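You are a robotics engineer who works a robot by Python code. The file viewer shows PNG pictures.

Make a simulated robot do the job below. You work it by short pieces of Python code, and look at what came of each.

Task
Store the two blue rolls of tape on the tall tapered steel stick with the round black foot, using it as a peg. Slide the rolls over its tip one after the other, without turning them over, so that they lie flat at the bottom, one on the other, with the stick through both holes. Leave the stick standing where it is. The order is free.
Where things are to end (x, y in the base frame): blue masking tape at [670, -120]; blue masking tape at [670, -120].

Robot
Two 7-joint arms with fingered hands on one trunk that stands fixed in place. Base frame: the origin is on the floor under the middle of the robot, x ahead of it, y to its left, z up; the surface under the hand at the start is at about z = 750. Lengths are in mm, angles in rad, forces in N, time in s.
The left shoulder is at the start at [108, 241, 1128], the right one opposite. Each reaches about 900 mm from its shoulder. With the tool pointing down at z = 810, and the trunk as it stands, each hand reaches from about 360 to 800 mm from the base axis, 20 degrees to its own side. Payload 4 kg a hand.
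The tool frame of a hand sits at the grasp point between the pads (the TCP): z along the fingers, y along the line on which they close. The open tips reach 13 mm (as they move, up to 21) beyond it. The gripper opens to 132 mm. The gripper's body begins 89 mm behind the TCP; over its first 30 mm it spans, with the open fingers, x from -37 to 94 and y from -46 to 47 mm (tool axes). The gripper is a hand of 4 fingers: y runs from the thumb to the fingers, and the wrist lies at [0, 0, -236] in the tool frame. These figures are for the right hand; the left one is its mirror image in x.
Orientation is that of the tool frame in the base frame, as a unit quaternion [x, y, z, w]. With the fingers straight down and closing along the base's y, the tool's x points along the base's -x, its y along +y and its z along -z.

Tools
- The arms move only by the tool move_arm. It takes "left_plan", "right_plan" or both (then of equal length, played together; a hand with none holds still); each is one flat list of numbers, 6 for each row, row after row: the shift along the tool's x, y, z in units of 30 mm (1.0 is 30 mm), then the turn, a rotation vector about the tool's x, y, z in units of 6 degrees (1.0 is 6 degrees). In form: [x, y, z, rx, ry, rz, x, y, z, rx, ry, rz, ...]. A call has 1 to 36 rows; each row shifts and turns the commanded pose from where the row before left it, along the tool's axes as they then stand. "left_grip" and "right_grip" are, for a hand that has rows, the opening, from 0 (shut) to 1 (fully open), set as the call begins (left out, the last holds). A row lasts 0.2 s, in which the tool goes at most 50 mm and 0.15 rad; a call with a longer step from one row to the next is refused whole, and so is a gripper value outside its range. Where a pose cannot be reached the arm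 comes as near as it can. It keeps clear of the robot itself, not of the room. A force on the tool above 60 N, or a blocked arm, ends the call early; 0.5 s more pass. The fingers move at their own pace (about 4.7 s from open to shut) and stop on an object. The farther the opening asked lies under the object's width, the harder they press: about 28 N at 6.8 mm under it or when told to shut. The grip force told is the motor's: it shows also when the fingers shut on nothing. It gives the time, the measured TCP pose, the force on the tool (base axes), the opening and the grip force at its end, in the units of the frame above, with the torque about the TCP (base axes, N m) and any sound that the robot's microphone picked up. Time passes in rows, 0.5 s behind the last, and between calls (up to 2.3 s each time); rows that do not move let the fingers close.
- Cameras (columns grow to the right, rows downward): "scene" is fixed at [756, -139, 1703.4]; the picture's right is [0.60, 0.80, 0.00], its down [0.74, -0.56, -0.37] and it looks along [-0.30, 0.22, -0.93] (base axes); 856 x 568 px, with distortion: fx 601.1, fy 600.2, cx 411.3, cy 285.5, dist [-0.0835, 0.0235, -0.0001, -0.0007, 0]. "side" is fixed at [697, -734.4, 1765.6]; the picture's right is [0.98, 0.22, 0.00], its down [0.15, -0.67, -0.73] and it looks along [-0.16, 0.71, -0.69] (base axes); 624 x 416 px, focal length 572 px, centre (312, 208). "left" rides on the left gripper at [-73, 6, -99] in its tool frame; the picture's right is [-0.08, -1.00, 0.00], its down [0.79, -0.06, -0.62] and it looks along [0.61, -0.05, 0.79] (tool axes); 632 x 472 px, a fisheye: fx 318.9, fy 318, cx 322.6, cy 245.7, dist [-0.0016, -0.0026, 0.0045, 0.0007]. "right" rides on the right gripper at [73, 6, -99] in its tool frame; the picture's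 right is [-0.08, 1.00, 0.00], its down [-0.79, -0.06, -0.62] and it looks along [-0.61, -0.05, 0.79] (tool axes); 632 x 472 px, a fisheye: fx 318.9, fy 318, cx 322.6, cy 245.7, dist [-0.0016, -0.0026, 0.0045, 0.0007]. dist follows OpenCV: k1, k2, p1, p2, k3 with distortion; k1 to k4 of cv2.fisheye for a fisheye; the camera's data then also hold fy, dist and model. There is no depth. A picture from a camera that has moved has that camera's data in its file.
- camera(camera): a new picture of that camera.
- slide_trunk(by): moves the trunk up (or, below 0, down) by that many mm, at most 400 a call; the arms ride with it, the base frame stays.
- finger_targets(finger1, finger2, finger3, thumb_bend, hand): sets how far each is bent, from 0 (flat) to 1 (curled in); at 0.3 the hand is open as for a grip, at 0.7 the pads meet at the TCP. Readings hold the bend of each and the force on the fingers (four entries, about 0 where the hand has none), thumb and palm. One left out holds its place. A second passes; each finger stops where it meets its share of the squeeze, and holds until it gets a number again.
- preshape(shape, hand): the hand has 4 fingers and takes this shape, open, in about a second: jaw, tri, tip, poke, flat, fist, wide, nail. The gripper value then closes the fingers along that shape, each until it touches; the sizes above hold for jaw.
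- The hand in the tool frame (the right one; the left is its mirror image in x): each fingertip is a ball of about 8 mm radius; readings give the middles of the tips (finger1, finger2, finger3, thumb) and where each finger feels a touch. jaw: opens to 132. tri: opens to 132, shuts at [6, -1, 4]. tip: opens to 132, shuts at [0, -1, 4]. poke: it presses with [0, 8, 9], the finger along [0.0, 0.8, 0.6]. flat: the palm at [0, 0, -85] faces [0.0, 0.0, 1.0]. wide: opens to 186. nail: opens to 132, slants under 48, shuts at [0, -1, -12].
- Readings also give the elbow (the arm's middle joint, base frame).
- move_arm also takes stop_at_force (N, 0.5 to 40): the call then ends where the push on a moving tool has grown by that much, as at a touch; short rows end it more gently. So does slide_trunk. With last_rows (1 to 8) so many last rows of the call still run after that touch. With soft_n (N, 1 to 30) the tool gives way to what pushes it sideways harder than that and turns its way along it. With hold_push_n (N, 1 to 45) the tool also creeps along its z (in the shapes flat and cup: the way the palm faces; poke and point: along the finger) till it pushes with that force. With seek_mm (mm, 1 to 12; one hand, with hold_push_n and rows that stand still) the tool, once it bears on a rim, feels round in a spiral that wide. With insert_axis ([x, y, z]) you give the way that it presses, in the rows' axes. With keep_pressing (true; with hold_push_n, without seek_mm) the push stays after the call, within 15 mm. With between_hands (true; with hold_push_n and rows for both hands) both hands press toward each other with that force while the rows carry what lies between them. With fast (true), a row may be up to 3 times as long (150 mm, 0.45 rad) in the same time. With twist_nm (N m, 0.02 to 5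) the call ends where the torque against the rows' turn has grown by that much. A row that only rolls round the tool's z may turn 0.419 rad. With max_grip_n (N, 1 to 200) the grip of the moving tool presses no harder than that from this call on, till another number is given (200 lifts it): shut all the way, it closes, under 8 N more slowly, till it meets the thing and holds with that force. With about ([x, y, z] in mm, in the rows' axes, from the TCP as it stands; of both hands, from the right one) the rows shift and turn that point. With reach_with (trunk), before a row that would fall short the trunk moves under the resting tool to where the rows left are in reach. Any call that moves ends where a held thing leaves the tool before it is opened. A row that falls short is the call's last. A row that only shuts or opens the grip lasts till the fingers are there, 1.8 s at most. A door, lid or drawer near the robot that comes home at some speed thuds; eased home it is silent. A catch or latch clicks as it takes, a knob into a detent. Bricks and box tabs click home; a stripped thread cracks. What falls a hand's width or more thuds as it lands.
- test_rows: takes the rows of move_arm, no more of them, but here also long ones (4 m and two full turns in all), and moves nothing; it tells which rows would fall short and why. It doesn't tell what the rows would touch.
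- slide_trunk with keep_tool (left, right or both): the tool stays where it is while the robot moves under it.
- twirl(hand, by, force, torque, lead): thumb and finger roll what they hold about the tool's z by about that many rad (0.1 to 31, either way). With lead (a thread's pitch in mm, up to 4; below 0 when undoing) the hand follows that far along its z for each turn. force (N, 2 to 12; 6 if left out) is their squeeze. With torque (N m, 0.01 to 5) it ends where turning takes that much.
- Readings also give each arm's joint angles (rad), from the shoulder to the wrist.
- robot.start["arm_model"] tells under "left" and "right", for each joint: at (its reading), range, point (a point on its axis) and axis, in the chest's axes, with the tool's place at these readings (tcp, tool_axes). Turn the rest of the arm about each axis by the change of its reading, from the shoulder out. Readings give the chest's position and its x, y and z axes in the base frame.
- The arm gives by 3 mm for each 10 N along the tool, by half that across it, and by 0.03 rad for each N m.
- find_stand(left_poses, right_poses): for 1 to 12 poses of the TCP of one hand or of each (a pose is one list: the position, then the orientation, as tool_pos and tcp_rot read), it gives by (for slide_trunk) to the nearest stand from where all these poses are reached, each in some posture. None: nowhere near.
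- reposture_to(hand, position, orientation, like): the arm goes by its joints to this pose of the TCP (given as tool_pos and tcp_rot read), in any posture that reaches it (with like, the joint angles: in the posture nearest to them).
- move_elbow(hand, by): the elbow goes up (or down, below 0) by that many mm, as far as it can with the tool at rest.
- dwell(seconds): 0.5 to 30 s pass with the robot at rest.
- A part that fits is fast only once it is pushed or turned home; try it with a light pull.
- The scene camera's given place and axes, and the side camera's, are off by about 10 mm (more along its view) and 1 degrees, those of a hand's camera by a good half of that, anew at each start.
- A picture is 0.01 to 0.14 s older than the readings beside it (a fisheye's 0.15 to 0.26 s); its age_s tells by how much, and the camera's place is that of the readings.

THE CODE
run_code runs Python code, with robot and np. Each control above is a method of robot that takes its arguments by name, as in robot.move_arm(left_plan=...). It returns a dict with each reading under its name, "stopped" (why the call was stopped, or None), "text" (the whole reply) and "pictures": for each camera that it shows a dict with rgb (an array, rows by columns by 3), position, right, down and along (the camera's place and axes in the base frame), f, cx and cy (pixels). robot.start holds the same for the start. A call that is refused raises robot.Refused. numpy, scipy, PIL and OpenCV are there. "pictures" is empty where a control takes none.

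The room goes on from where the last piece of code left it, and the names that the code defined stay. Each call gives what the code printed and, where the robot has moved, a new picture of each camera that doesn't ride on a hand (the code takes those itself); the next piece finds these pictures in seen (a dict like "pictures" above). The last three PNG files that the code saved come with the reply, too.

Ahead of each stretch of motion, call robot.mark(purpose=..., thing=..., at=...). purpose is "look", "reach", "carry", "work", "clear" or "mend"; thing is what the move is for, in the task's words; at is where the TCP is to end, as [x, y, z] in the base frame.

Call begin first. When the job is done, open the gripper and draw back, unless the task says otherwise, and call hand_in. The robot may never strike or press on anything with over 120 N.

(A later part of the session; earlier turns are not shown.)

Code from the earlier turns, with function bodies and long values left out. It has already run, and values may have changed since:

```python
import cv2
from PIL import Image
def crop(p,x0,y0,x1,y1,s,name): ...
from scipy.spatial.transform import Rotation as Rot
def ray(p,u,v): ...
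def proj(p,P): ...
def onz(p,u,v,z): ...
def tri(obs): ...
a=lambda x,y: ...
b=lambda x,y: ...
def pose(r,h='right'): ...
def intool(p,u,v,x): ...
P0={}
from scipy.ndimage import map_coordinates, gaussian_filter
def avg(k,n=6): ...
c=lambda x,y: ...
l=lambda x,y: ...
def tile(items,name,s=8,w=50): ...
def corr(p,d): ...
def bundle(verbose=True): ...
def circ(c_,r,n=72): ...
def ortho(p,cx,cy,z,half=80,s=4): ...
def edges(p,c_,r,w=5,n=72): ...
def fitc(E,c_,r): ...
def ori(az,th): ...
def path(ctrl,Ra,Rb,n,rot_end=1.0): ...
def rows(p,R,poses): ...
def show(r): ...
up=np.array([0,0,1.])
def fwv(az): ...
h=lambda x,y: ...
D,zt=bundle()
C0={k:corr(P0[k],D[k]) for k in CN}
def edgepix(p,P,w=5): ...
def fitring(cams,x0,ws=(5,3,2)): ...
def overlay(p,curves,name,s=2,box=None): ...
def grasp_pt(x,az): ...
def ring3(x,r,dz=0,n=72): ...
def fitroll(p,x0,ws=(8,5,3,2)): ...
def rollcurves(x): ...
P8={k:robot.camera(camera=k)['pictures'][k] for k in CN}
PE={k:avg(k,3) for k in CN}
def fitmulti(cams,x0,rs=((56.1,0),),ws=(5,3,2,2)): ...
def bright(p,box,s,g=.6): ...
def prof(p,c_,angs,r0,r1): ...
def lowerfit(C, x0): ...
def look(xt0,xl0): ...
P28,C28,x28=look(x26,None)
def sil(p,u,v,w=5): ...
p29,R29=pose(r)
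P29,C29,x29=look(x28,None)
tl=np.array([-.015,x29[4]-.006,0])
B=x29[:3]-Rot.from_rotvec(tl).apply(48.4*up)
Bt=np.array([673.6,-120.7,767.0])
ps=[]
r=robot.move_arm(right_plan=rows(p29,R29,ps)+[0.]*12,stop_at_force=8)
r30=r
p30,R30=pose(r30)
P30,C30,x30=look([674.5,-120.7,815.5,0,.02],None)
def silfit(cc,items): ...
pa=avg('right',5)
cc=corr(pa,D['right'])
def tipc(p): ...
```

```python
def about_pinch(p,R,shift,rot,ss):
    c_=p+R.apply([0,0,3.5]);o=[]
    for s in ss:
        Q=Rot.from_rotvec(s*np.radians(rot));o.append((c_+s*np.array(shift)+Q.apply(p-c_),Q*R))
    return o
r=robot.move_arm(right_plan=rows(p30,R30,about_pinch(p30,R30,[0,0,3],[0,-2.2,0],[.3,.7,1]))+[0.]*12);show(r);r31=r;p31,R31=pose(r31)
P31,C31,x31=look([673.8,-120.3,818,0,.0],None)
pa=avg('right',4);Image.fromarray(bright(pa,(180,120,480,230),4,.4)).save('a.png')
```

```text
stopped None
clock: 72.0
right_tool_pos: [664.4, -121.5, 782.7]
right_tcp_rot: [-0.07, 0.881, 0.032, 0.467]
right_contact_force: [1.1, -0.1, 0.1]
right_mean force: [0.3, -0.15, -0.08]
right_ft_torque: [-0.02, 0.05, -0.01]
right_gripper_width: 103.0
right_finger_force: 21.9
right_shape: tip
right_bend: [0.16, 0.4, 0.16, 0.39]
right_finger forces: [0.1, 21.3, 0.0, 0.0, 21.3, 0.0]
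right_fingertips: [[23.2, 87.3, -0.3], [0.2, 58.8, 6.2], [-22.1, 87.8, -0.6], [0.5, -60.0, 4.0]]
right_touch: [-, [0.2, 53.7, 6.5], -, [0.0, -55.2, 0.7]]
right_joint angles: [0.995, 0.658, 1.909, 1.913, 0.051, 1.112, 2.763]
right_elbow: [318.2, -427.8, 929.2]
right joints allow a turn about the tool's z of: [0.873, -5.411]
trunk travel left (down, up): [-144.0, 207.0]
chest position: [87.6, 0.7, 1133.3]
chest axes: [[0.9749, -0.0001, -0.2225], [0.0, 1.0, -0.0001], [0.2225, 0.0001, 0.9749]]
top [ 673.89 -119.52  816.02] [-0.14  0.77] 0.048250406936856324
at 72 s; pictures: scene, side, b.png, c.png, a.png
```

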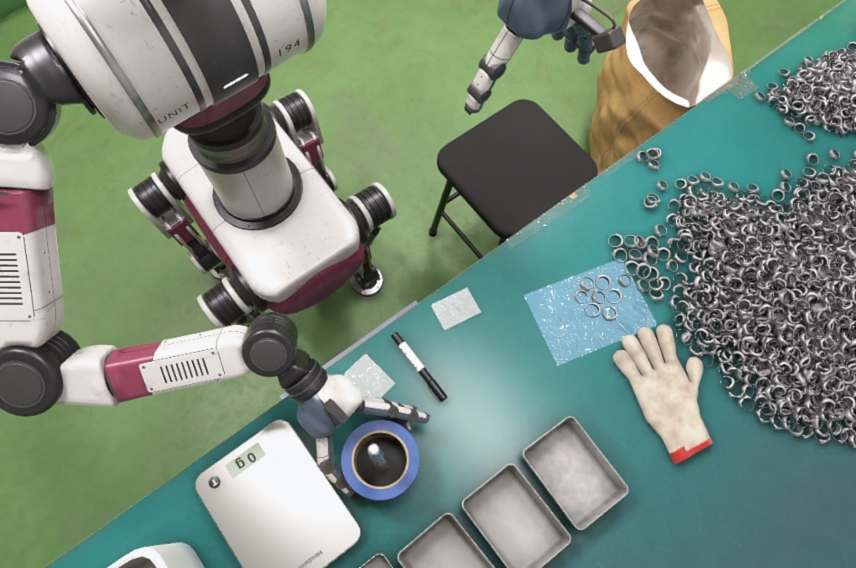

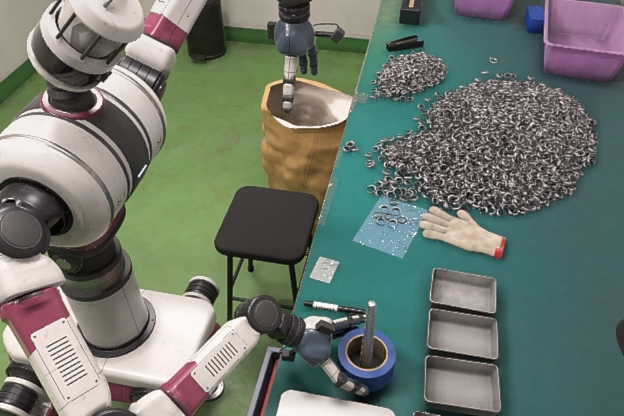

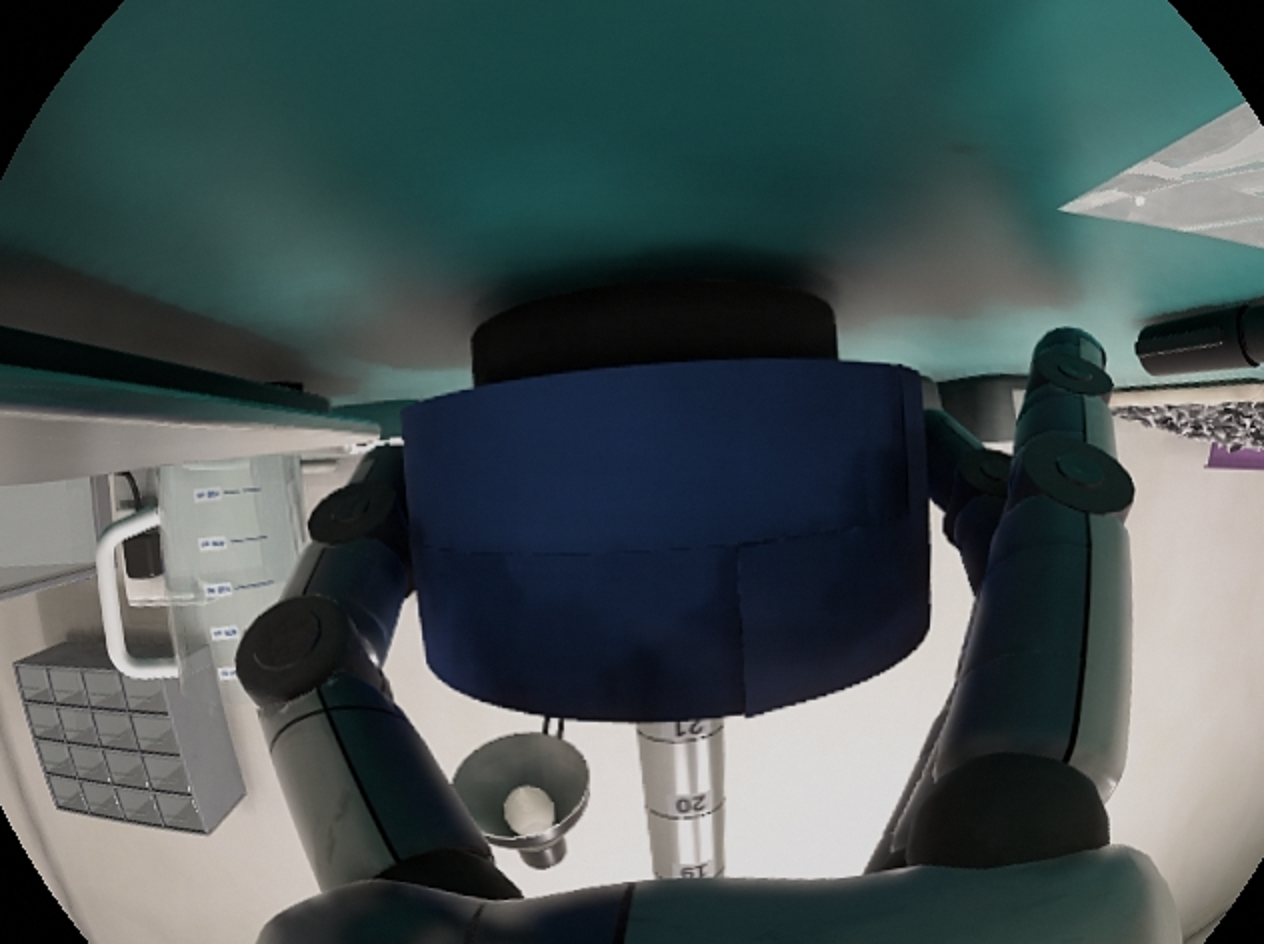

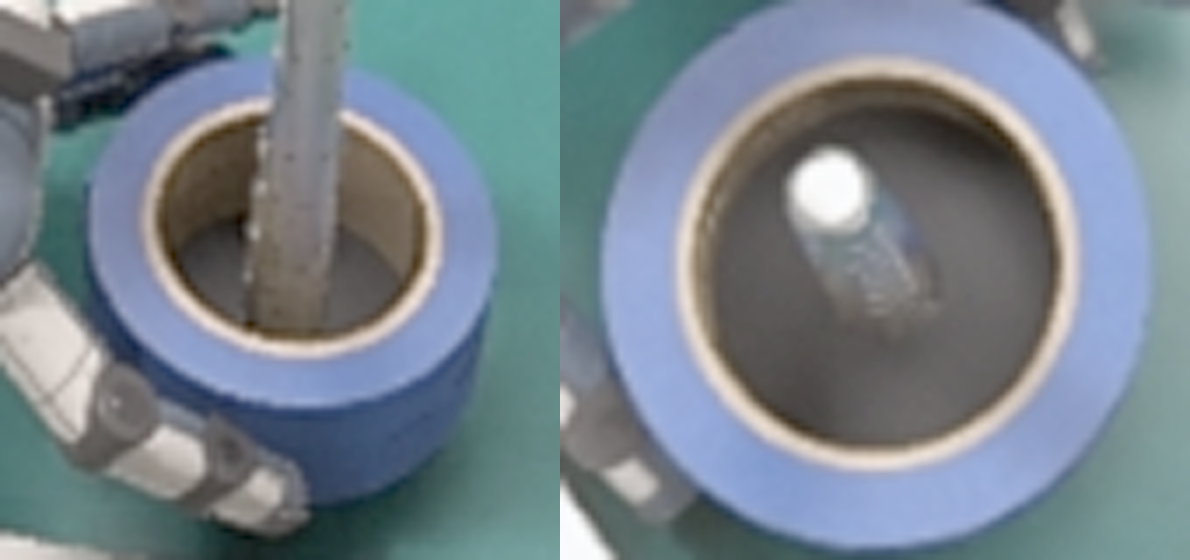

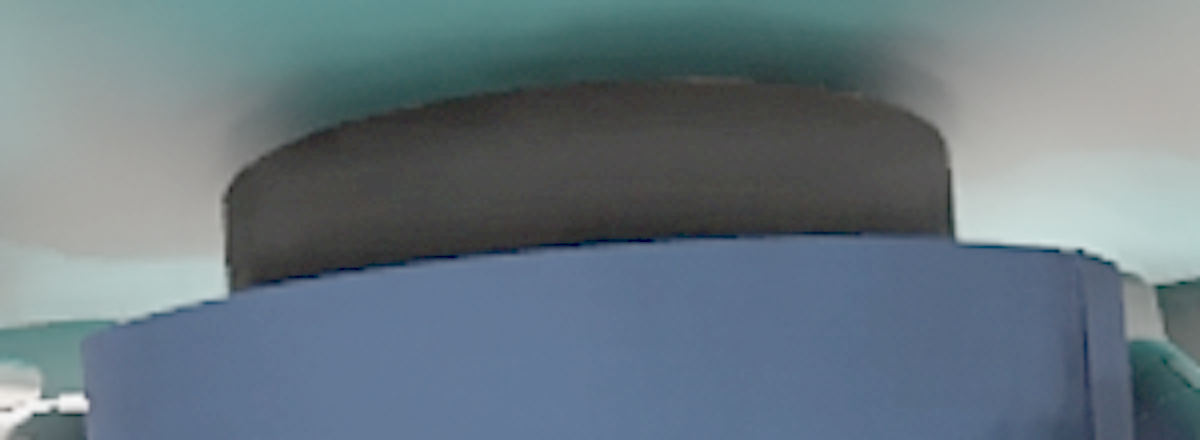

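```python
cc=corr(pa,D['right'])
silfit(cc,[('foot',(236.5,186),(417.5,174),40),('foot2',(236,177),(416.5,164),40),('roll low',(200.5,209),(460,191),56.1),('roll mid',(203,255),(463,240),56.1)])
print(r31['right_ft_torque'],r31['right_mean force'])
print(fitring([C31['scene'],C31['side']],[*x31[:3],56]))
```

```text
foot [-8.86 24.15] 140.8 [ 671.54 -120.36]
foot2 [-8.81 24.18] 140.87 [ 671.6  -120.25]
roll low [-15.5   31.43] 140.89 [ 671.53 -119.57]
roll mid [-15.39  31.52] 140.97 [ 671.57 -119.31]
[-0.02, 0.05, -0.01] [0.3, -0.15, -0.08]
(array([ 673.82, -119.66,  816.04,   56.16]), np.float64(0.10005467485669206))
at 72 s; pictures: none, as the robot has not moved
```

```python
end=p31-115*fwv(9)+130*up
robot.mark(purpose='clear',thing='blue masking tape (lower roll)',at=list(end))
r=robot.move_arm(right_plan=[0]*6,right_grip=1.0);r32=r;p32,R32=pose(r32)
print({k:r[k] for k in ['stopped','right_gripper_width','right_mean force','right_finger forces']})
P32,C32,x32=look(x31,None)
```

```text
{'stopped': None, 'right_gripper_width': 132.3, 'right_mean force': [-0.11, -0.11, -0.3], 'right_finger forces': [0.0, 0.1, 0.0, 0.0, 0.0, 0.1]}
top [ 674.81 -118.26  815.8 ] [-1.44  1.56] 0.04927652258322078
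at 74 s; pictures: scene, side, b.png, c.png
```

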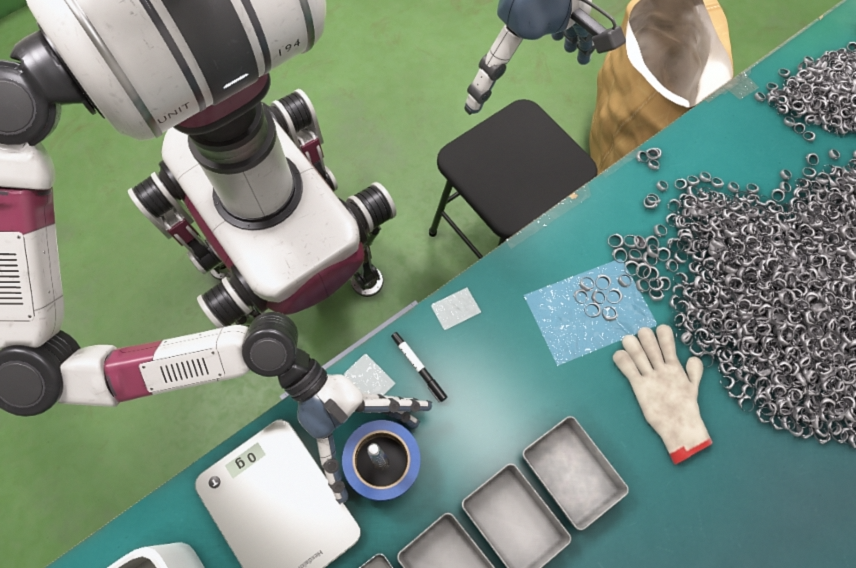

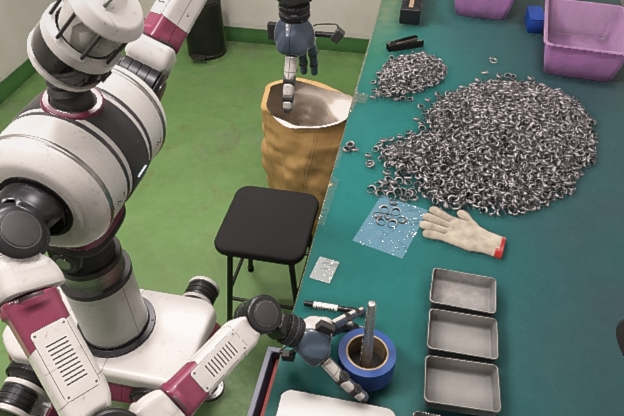

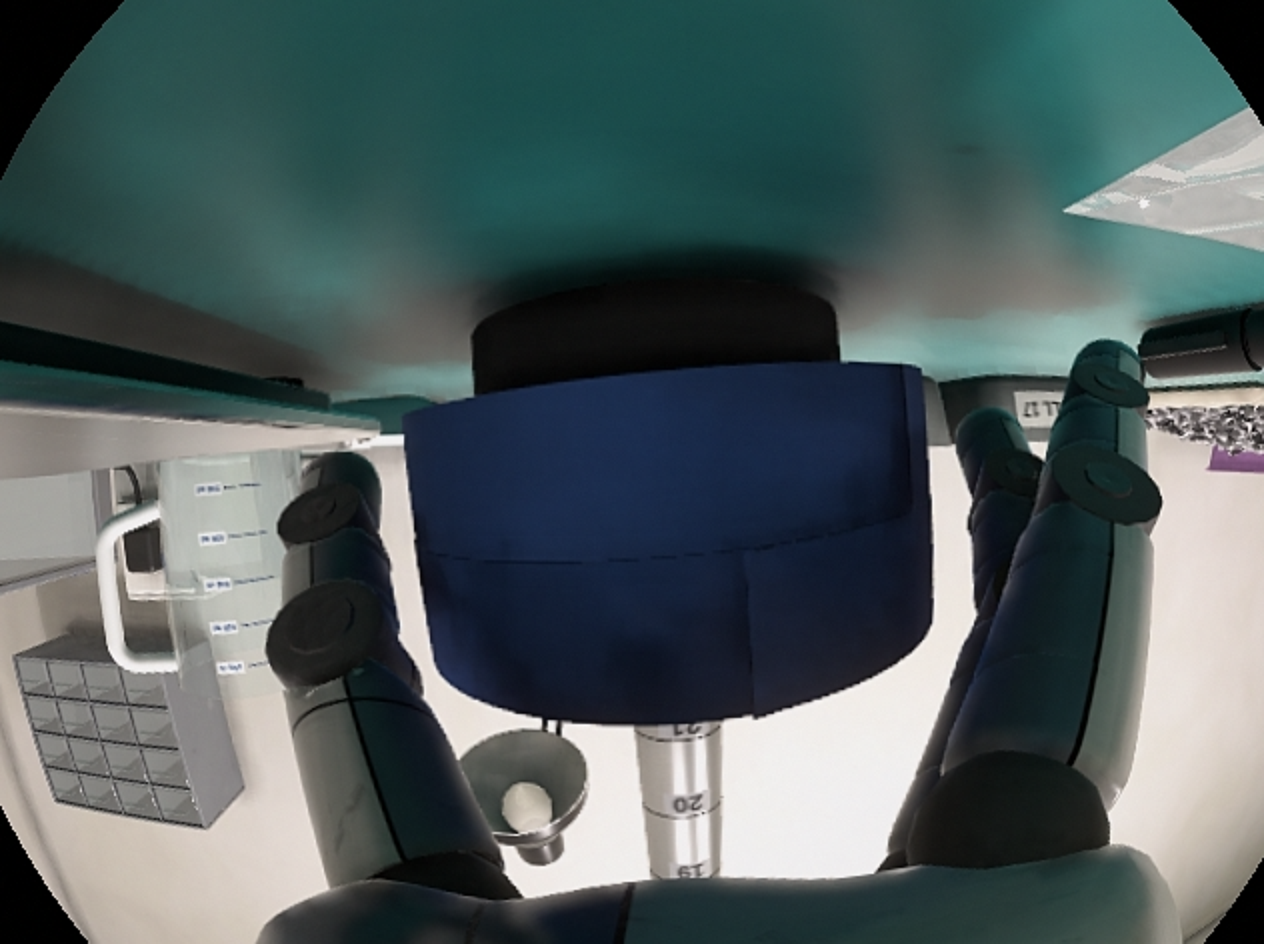

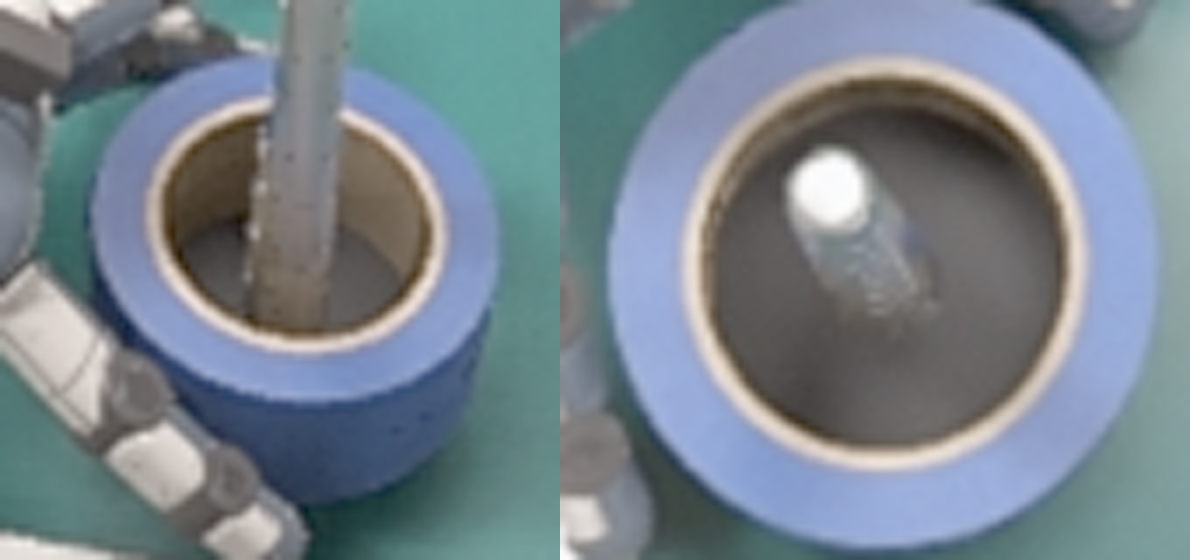

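```python
r=robot.dwell(seconds=3);p33,R33=pose(r);print(r['right_fingertips'],r['right_finger forces'])
P33,C33,x33=look(x32,None)
print(x33[:3]-x32[:3])
```

```text
[[23.1, 102.4, -12.2], [-0.6, 74.2, 5.7], [-23.0, 102.4, -12.4], [0.2, -76.3, 4.2]] [0.0, 0.0, 0.0, 0.1, 0.0, 0.0]
top [ 674.81 -118.25  815.76] [-1.52  1.51] 0.04616377786954218
[ 0.01  0.01 -0.05]
at 77 s; pictures: scene, side, b.png, c.png
```

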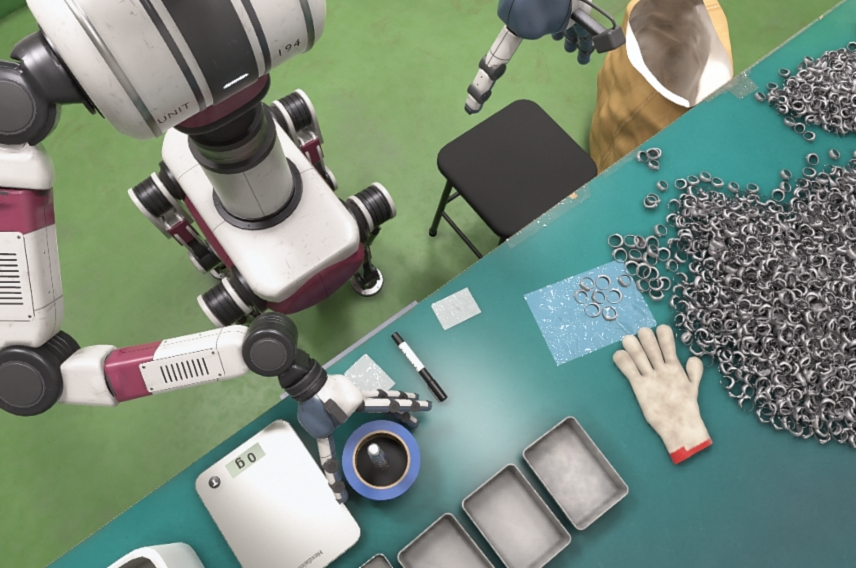

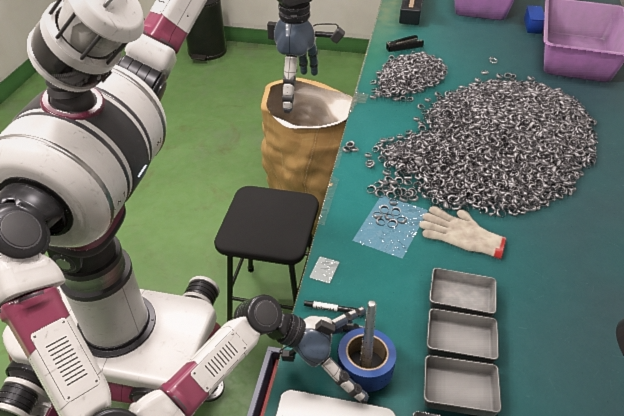

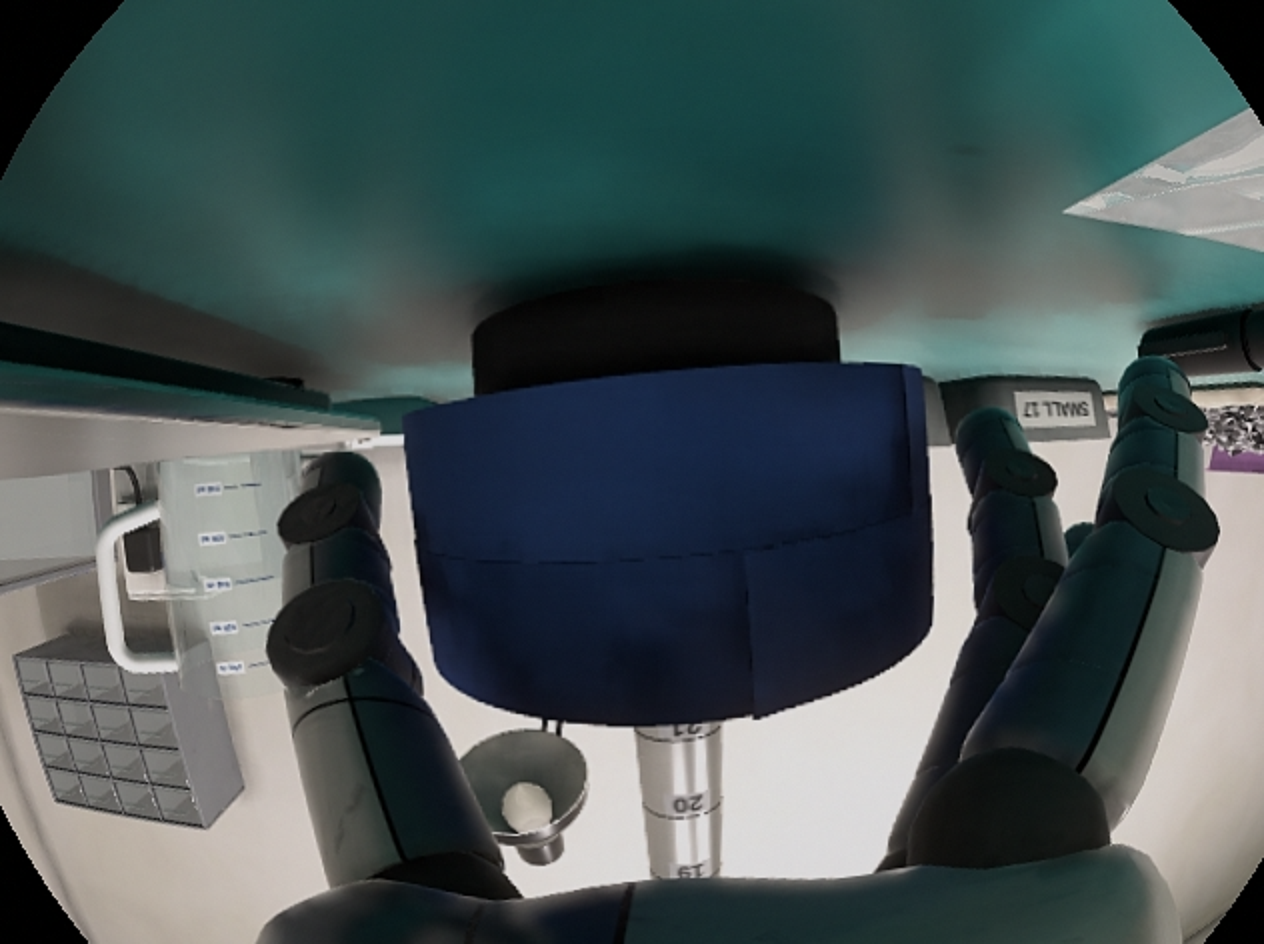

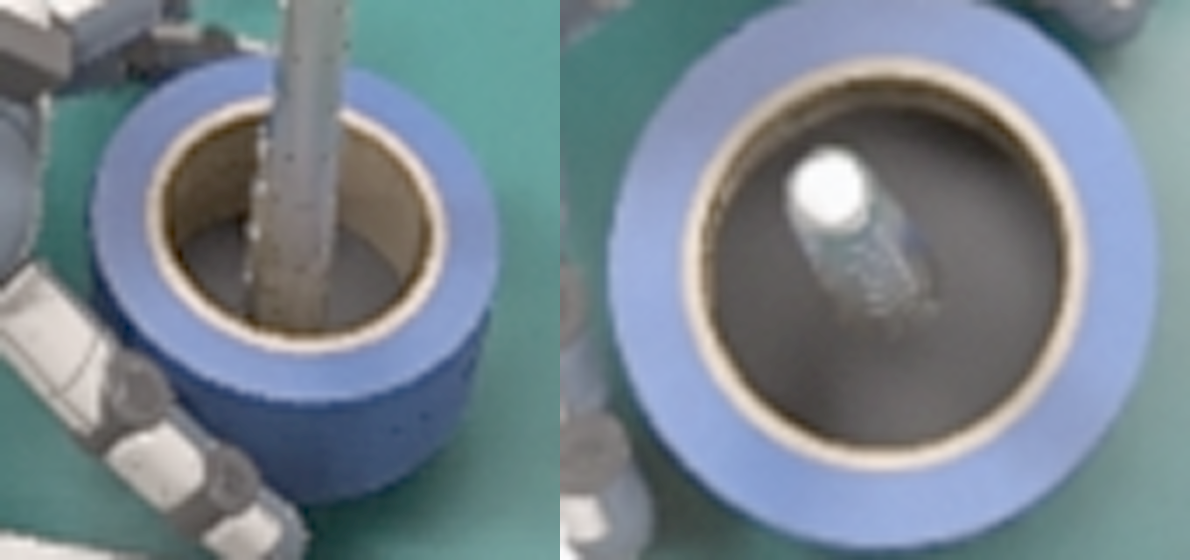

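```python
end=p33-110*fwv(9)+130*up
robot.mark(purpose='clear',thing='blue masking tape (both rolls)',at=list(end))
pl_=rows(p33,R33,path([p33,p33-70*fwv(9)+48*up,end],R33,R33,10));t=robot.test_rows(right_plan=pl_)['text'];assert 'every row is in reach' in t,t
r=robot.move_arm(right_plan=pl_);show(r)
P34,C34,x34=look(x33,None);print(x34[:3]-x33[:3])
print('tip',[onz(C0['scene'],*tipc(Q['scene']),969)[:2] for Q in (P0,P34)])
```

```text
stopped None
clock: 79.0
right_tool_pos: [555.1, -140.0, 914.2]
right_tcp_rot: [-0.07, 0.88, 0.032, 0.468]
right_contact_force: [-0.4, -0.2, 0.0]
right_ft_torque: [0.0, -0.01, -0.01]
right_gripper_width: 132.3
right_finger_force: 0.0
right_shape: tip
right_bend: [0.01, 0.3, 0.01, 0.28]
right_finger forces: [0.1, 0.0, 0.0, 0.0, 0.0, 0.1]
right_fingertips: [[23.1, 102.4, -12.2], [-0.6, 74.2, 5.7], [-23.0, 102.4, -12.4], [0.2, -76.3, 4.2]]
right_joint angles: [1.08, 0.82, 2.0, 2.468, 0.234, 1.541, 2.772]
right_elbow: [309.4, -472.2, 972.1]
right joints allow a turn about the tool's z of: [0.698, -6.283]
trunk travel left (down, up): [-144.0, 207.0]
chest position: [87.6, 0.6, 1133.3]
chest axes: [[0.975, 0.0, -0.2224], [0.0, 1.0, 0.0], [0.2224, 0.0, 0.975]]
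top [ 674.79 -118.25  815.8 ] [-1.4   1.64] 0.04659179736451863
[-0.02  0.01  0.05]
tip [array([ 673.51, -119.04]), array([ 673.4 , -119.44])]
at 79 s; pictures: scene, side, b.png, c.png
```

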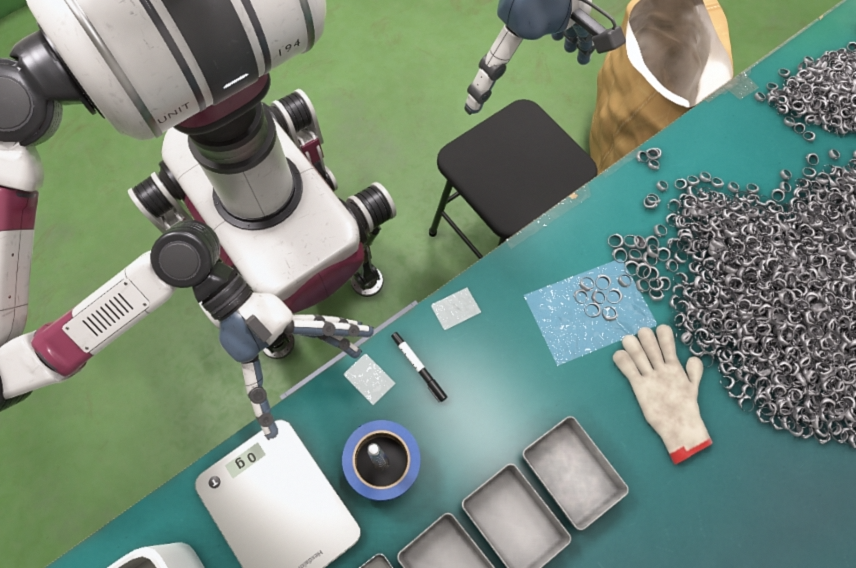

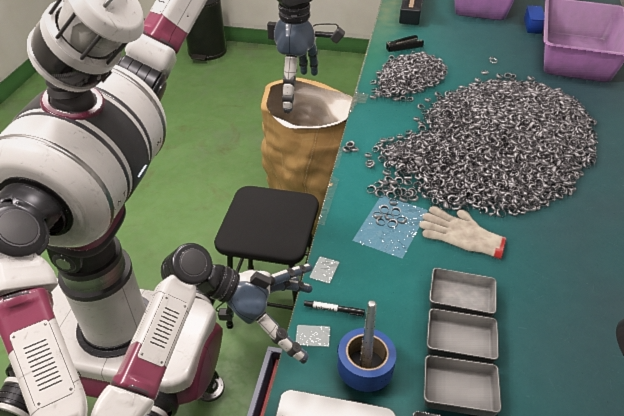

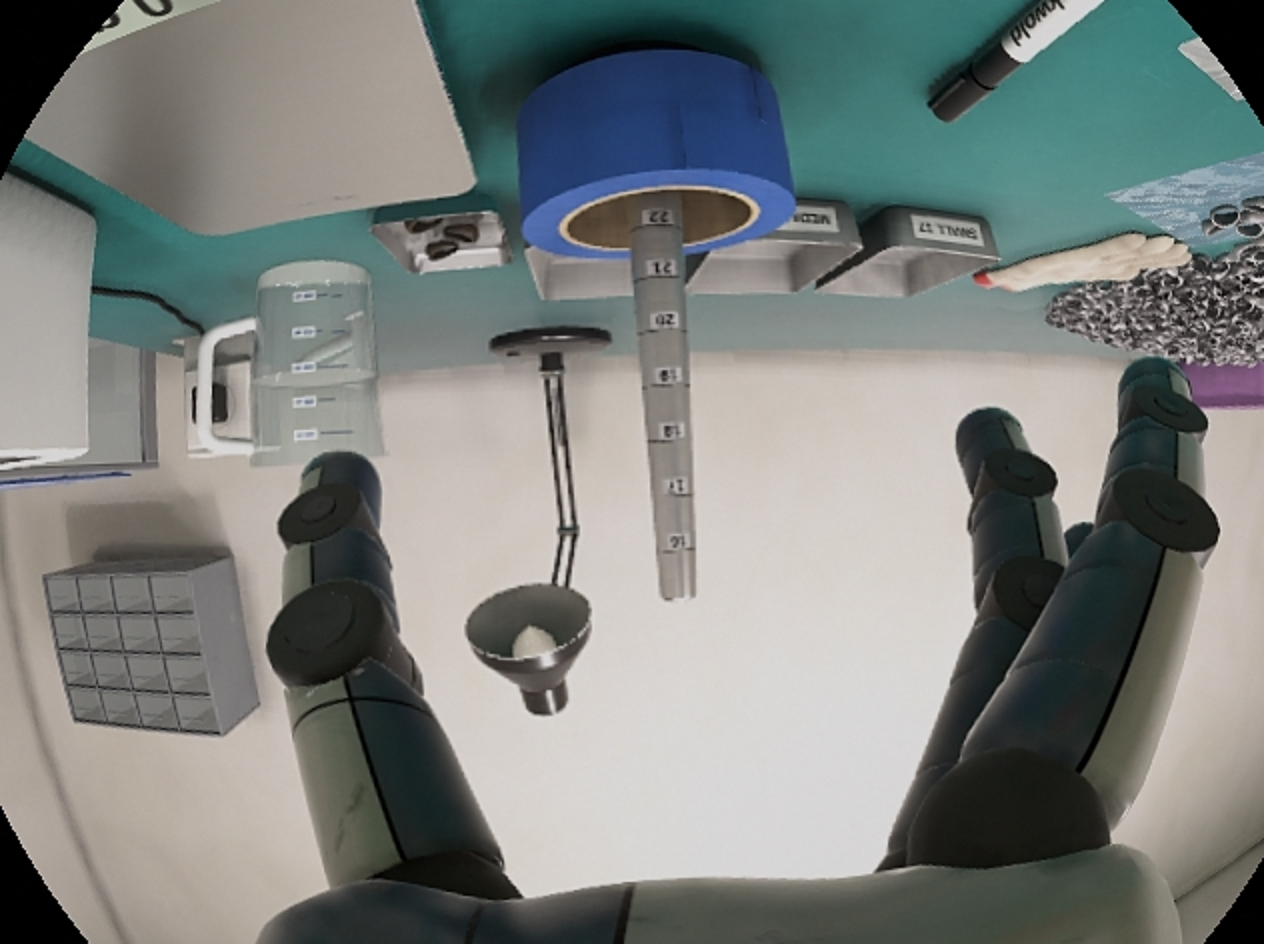

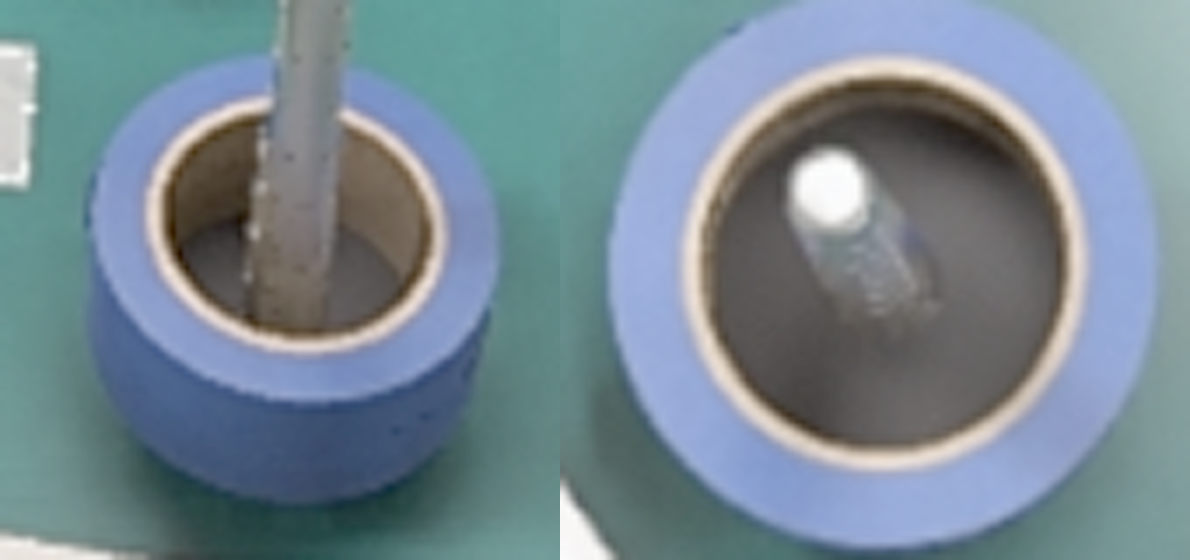

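Request:
hand_in()

```text
Handed in.
```

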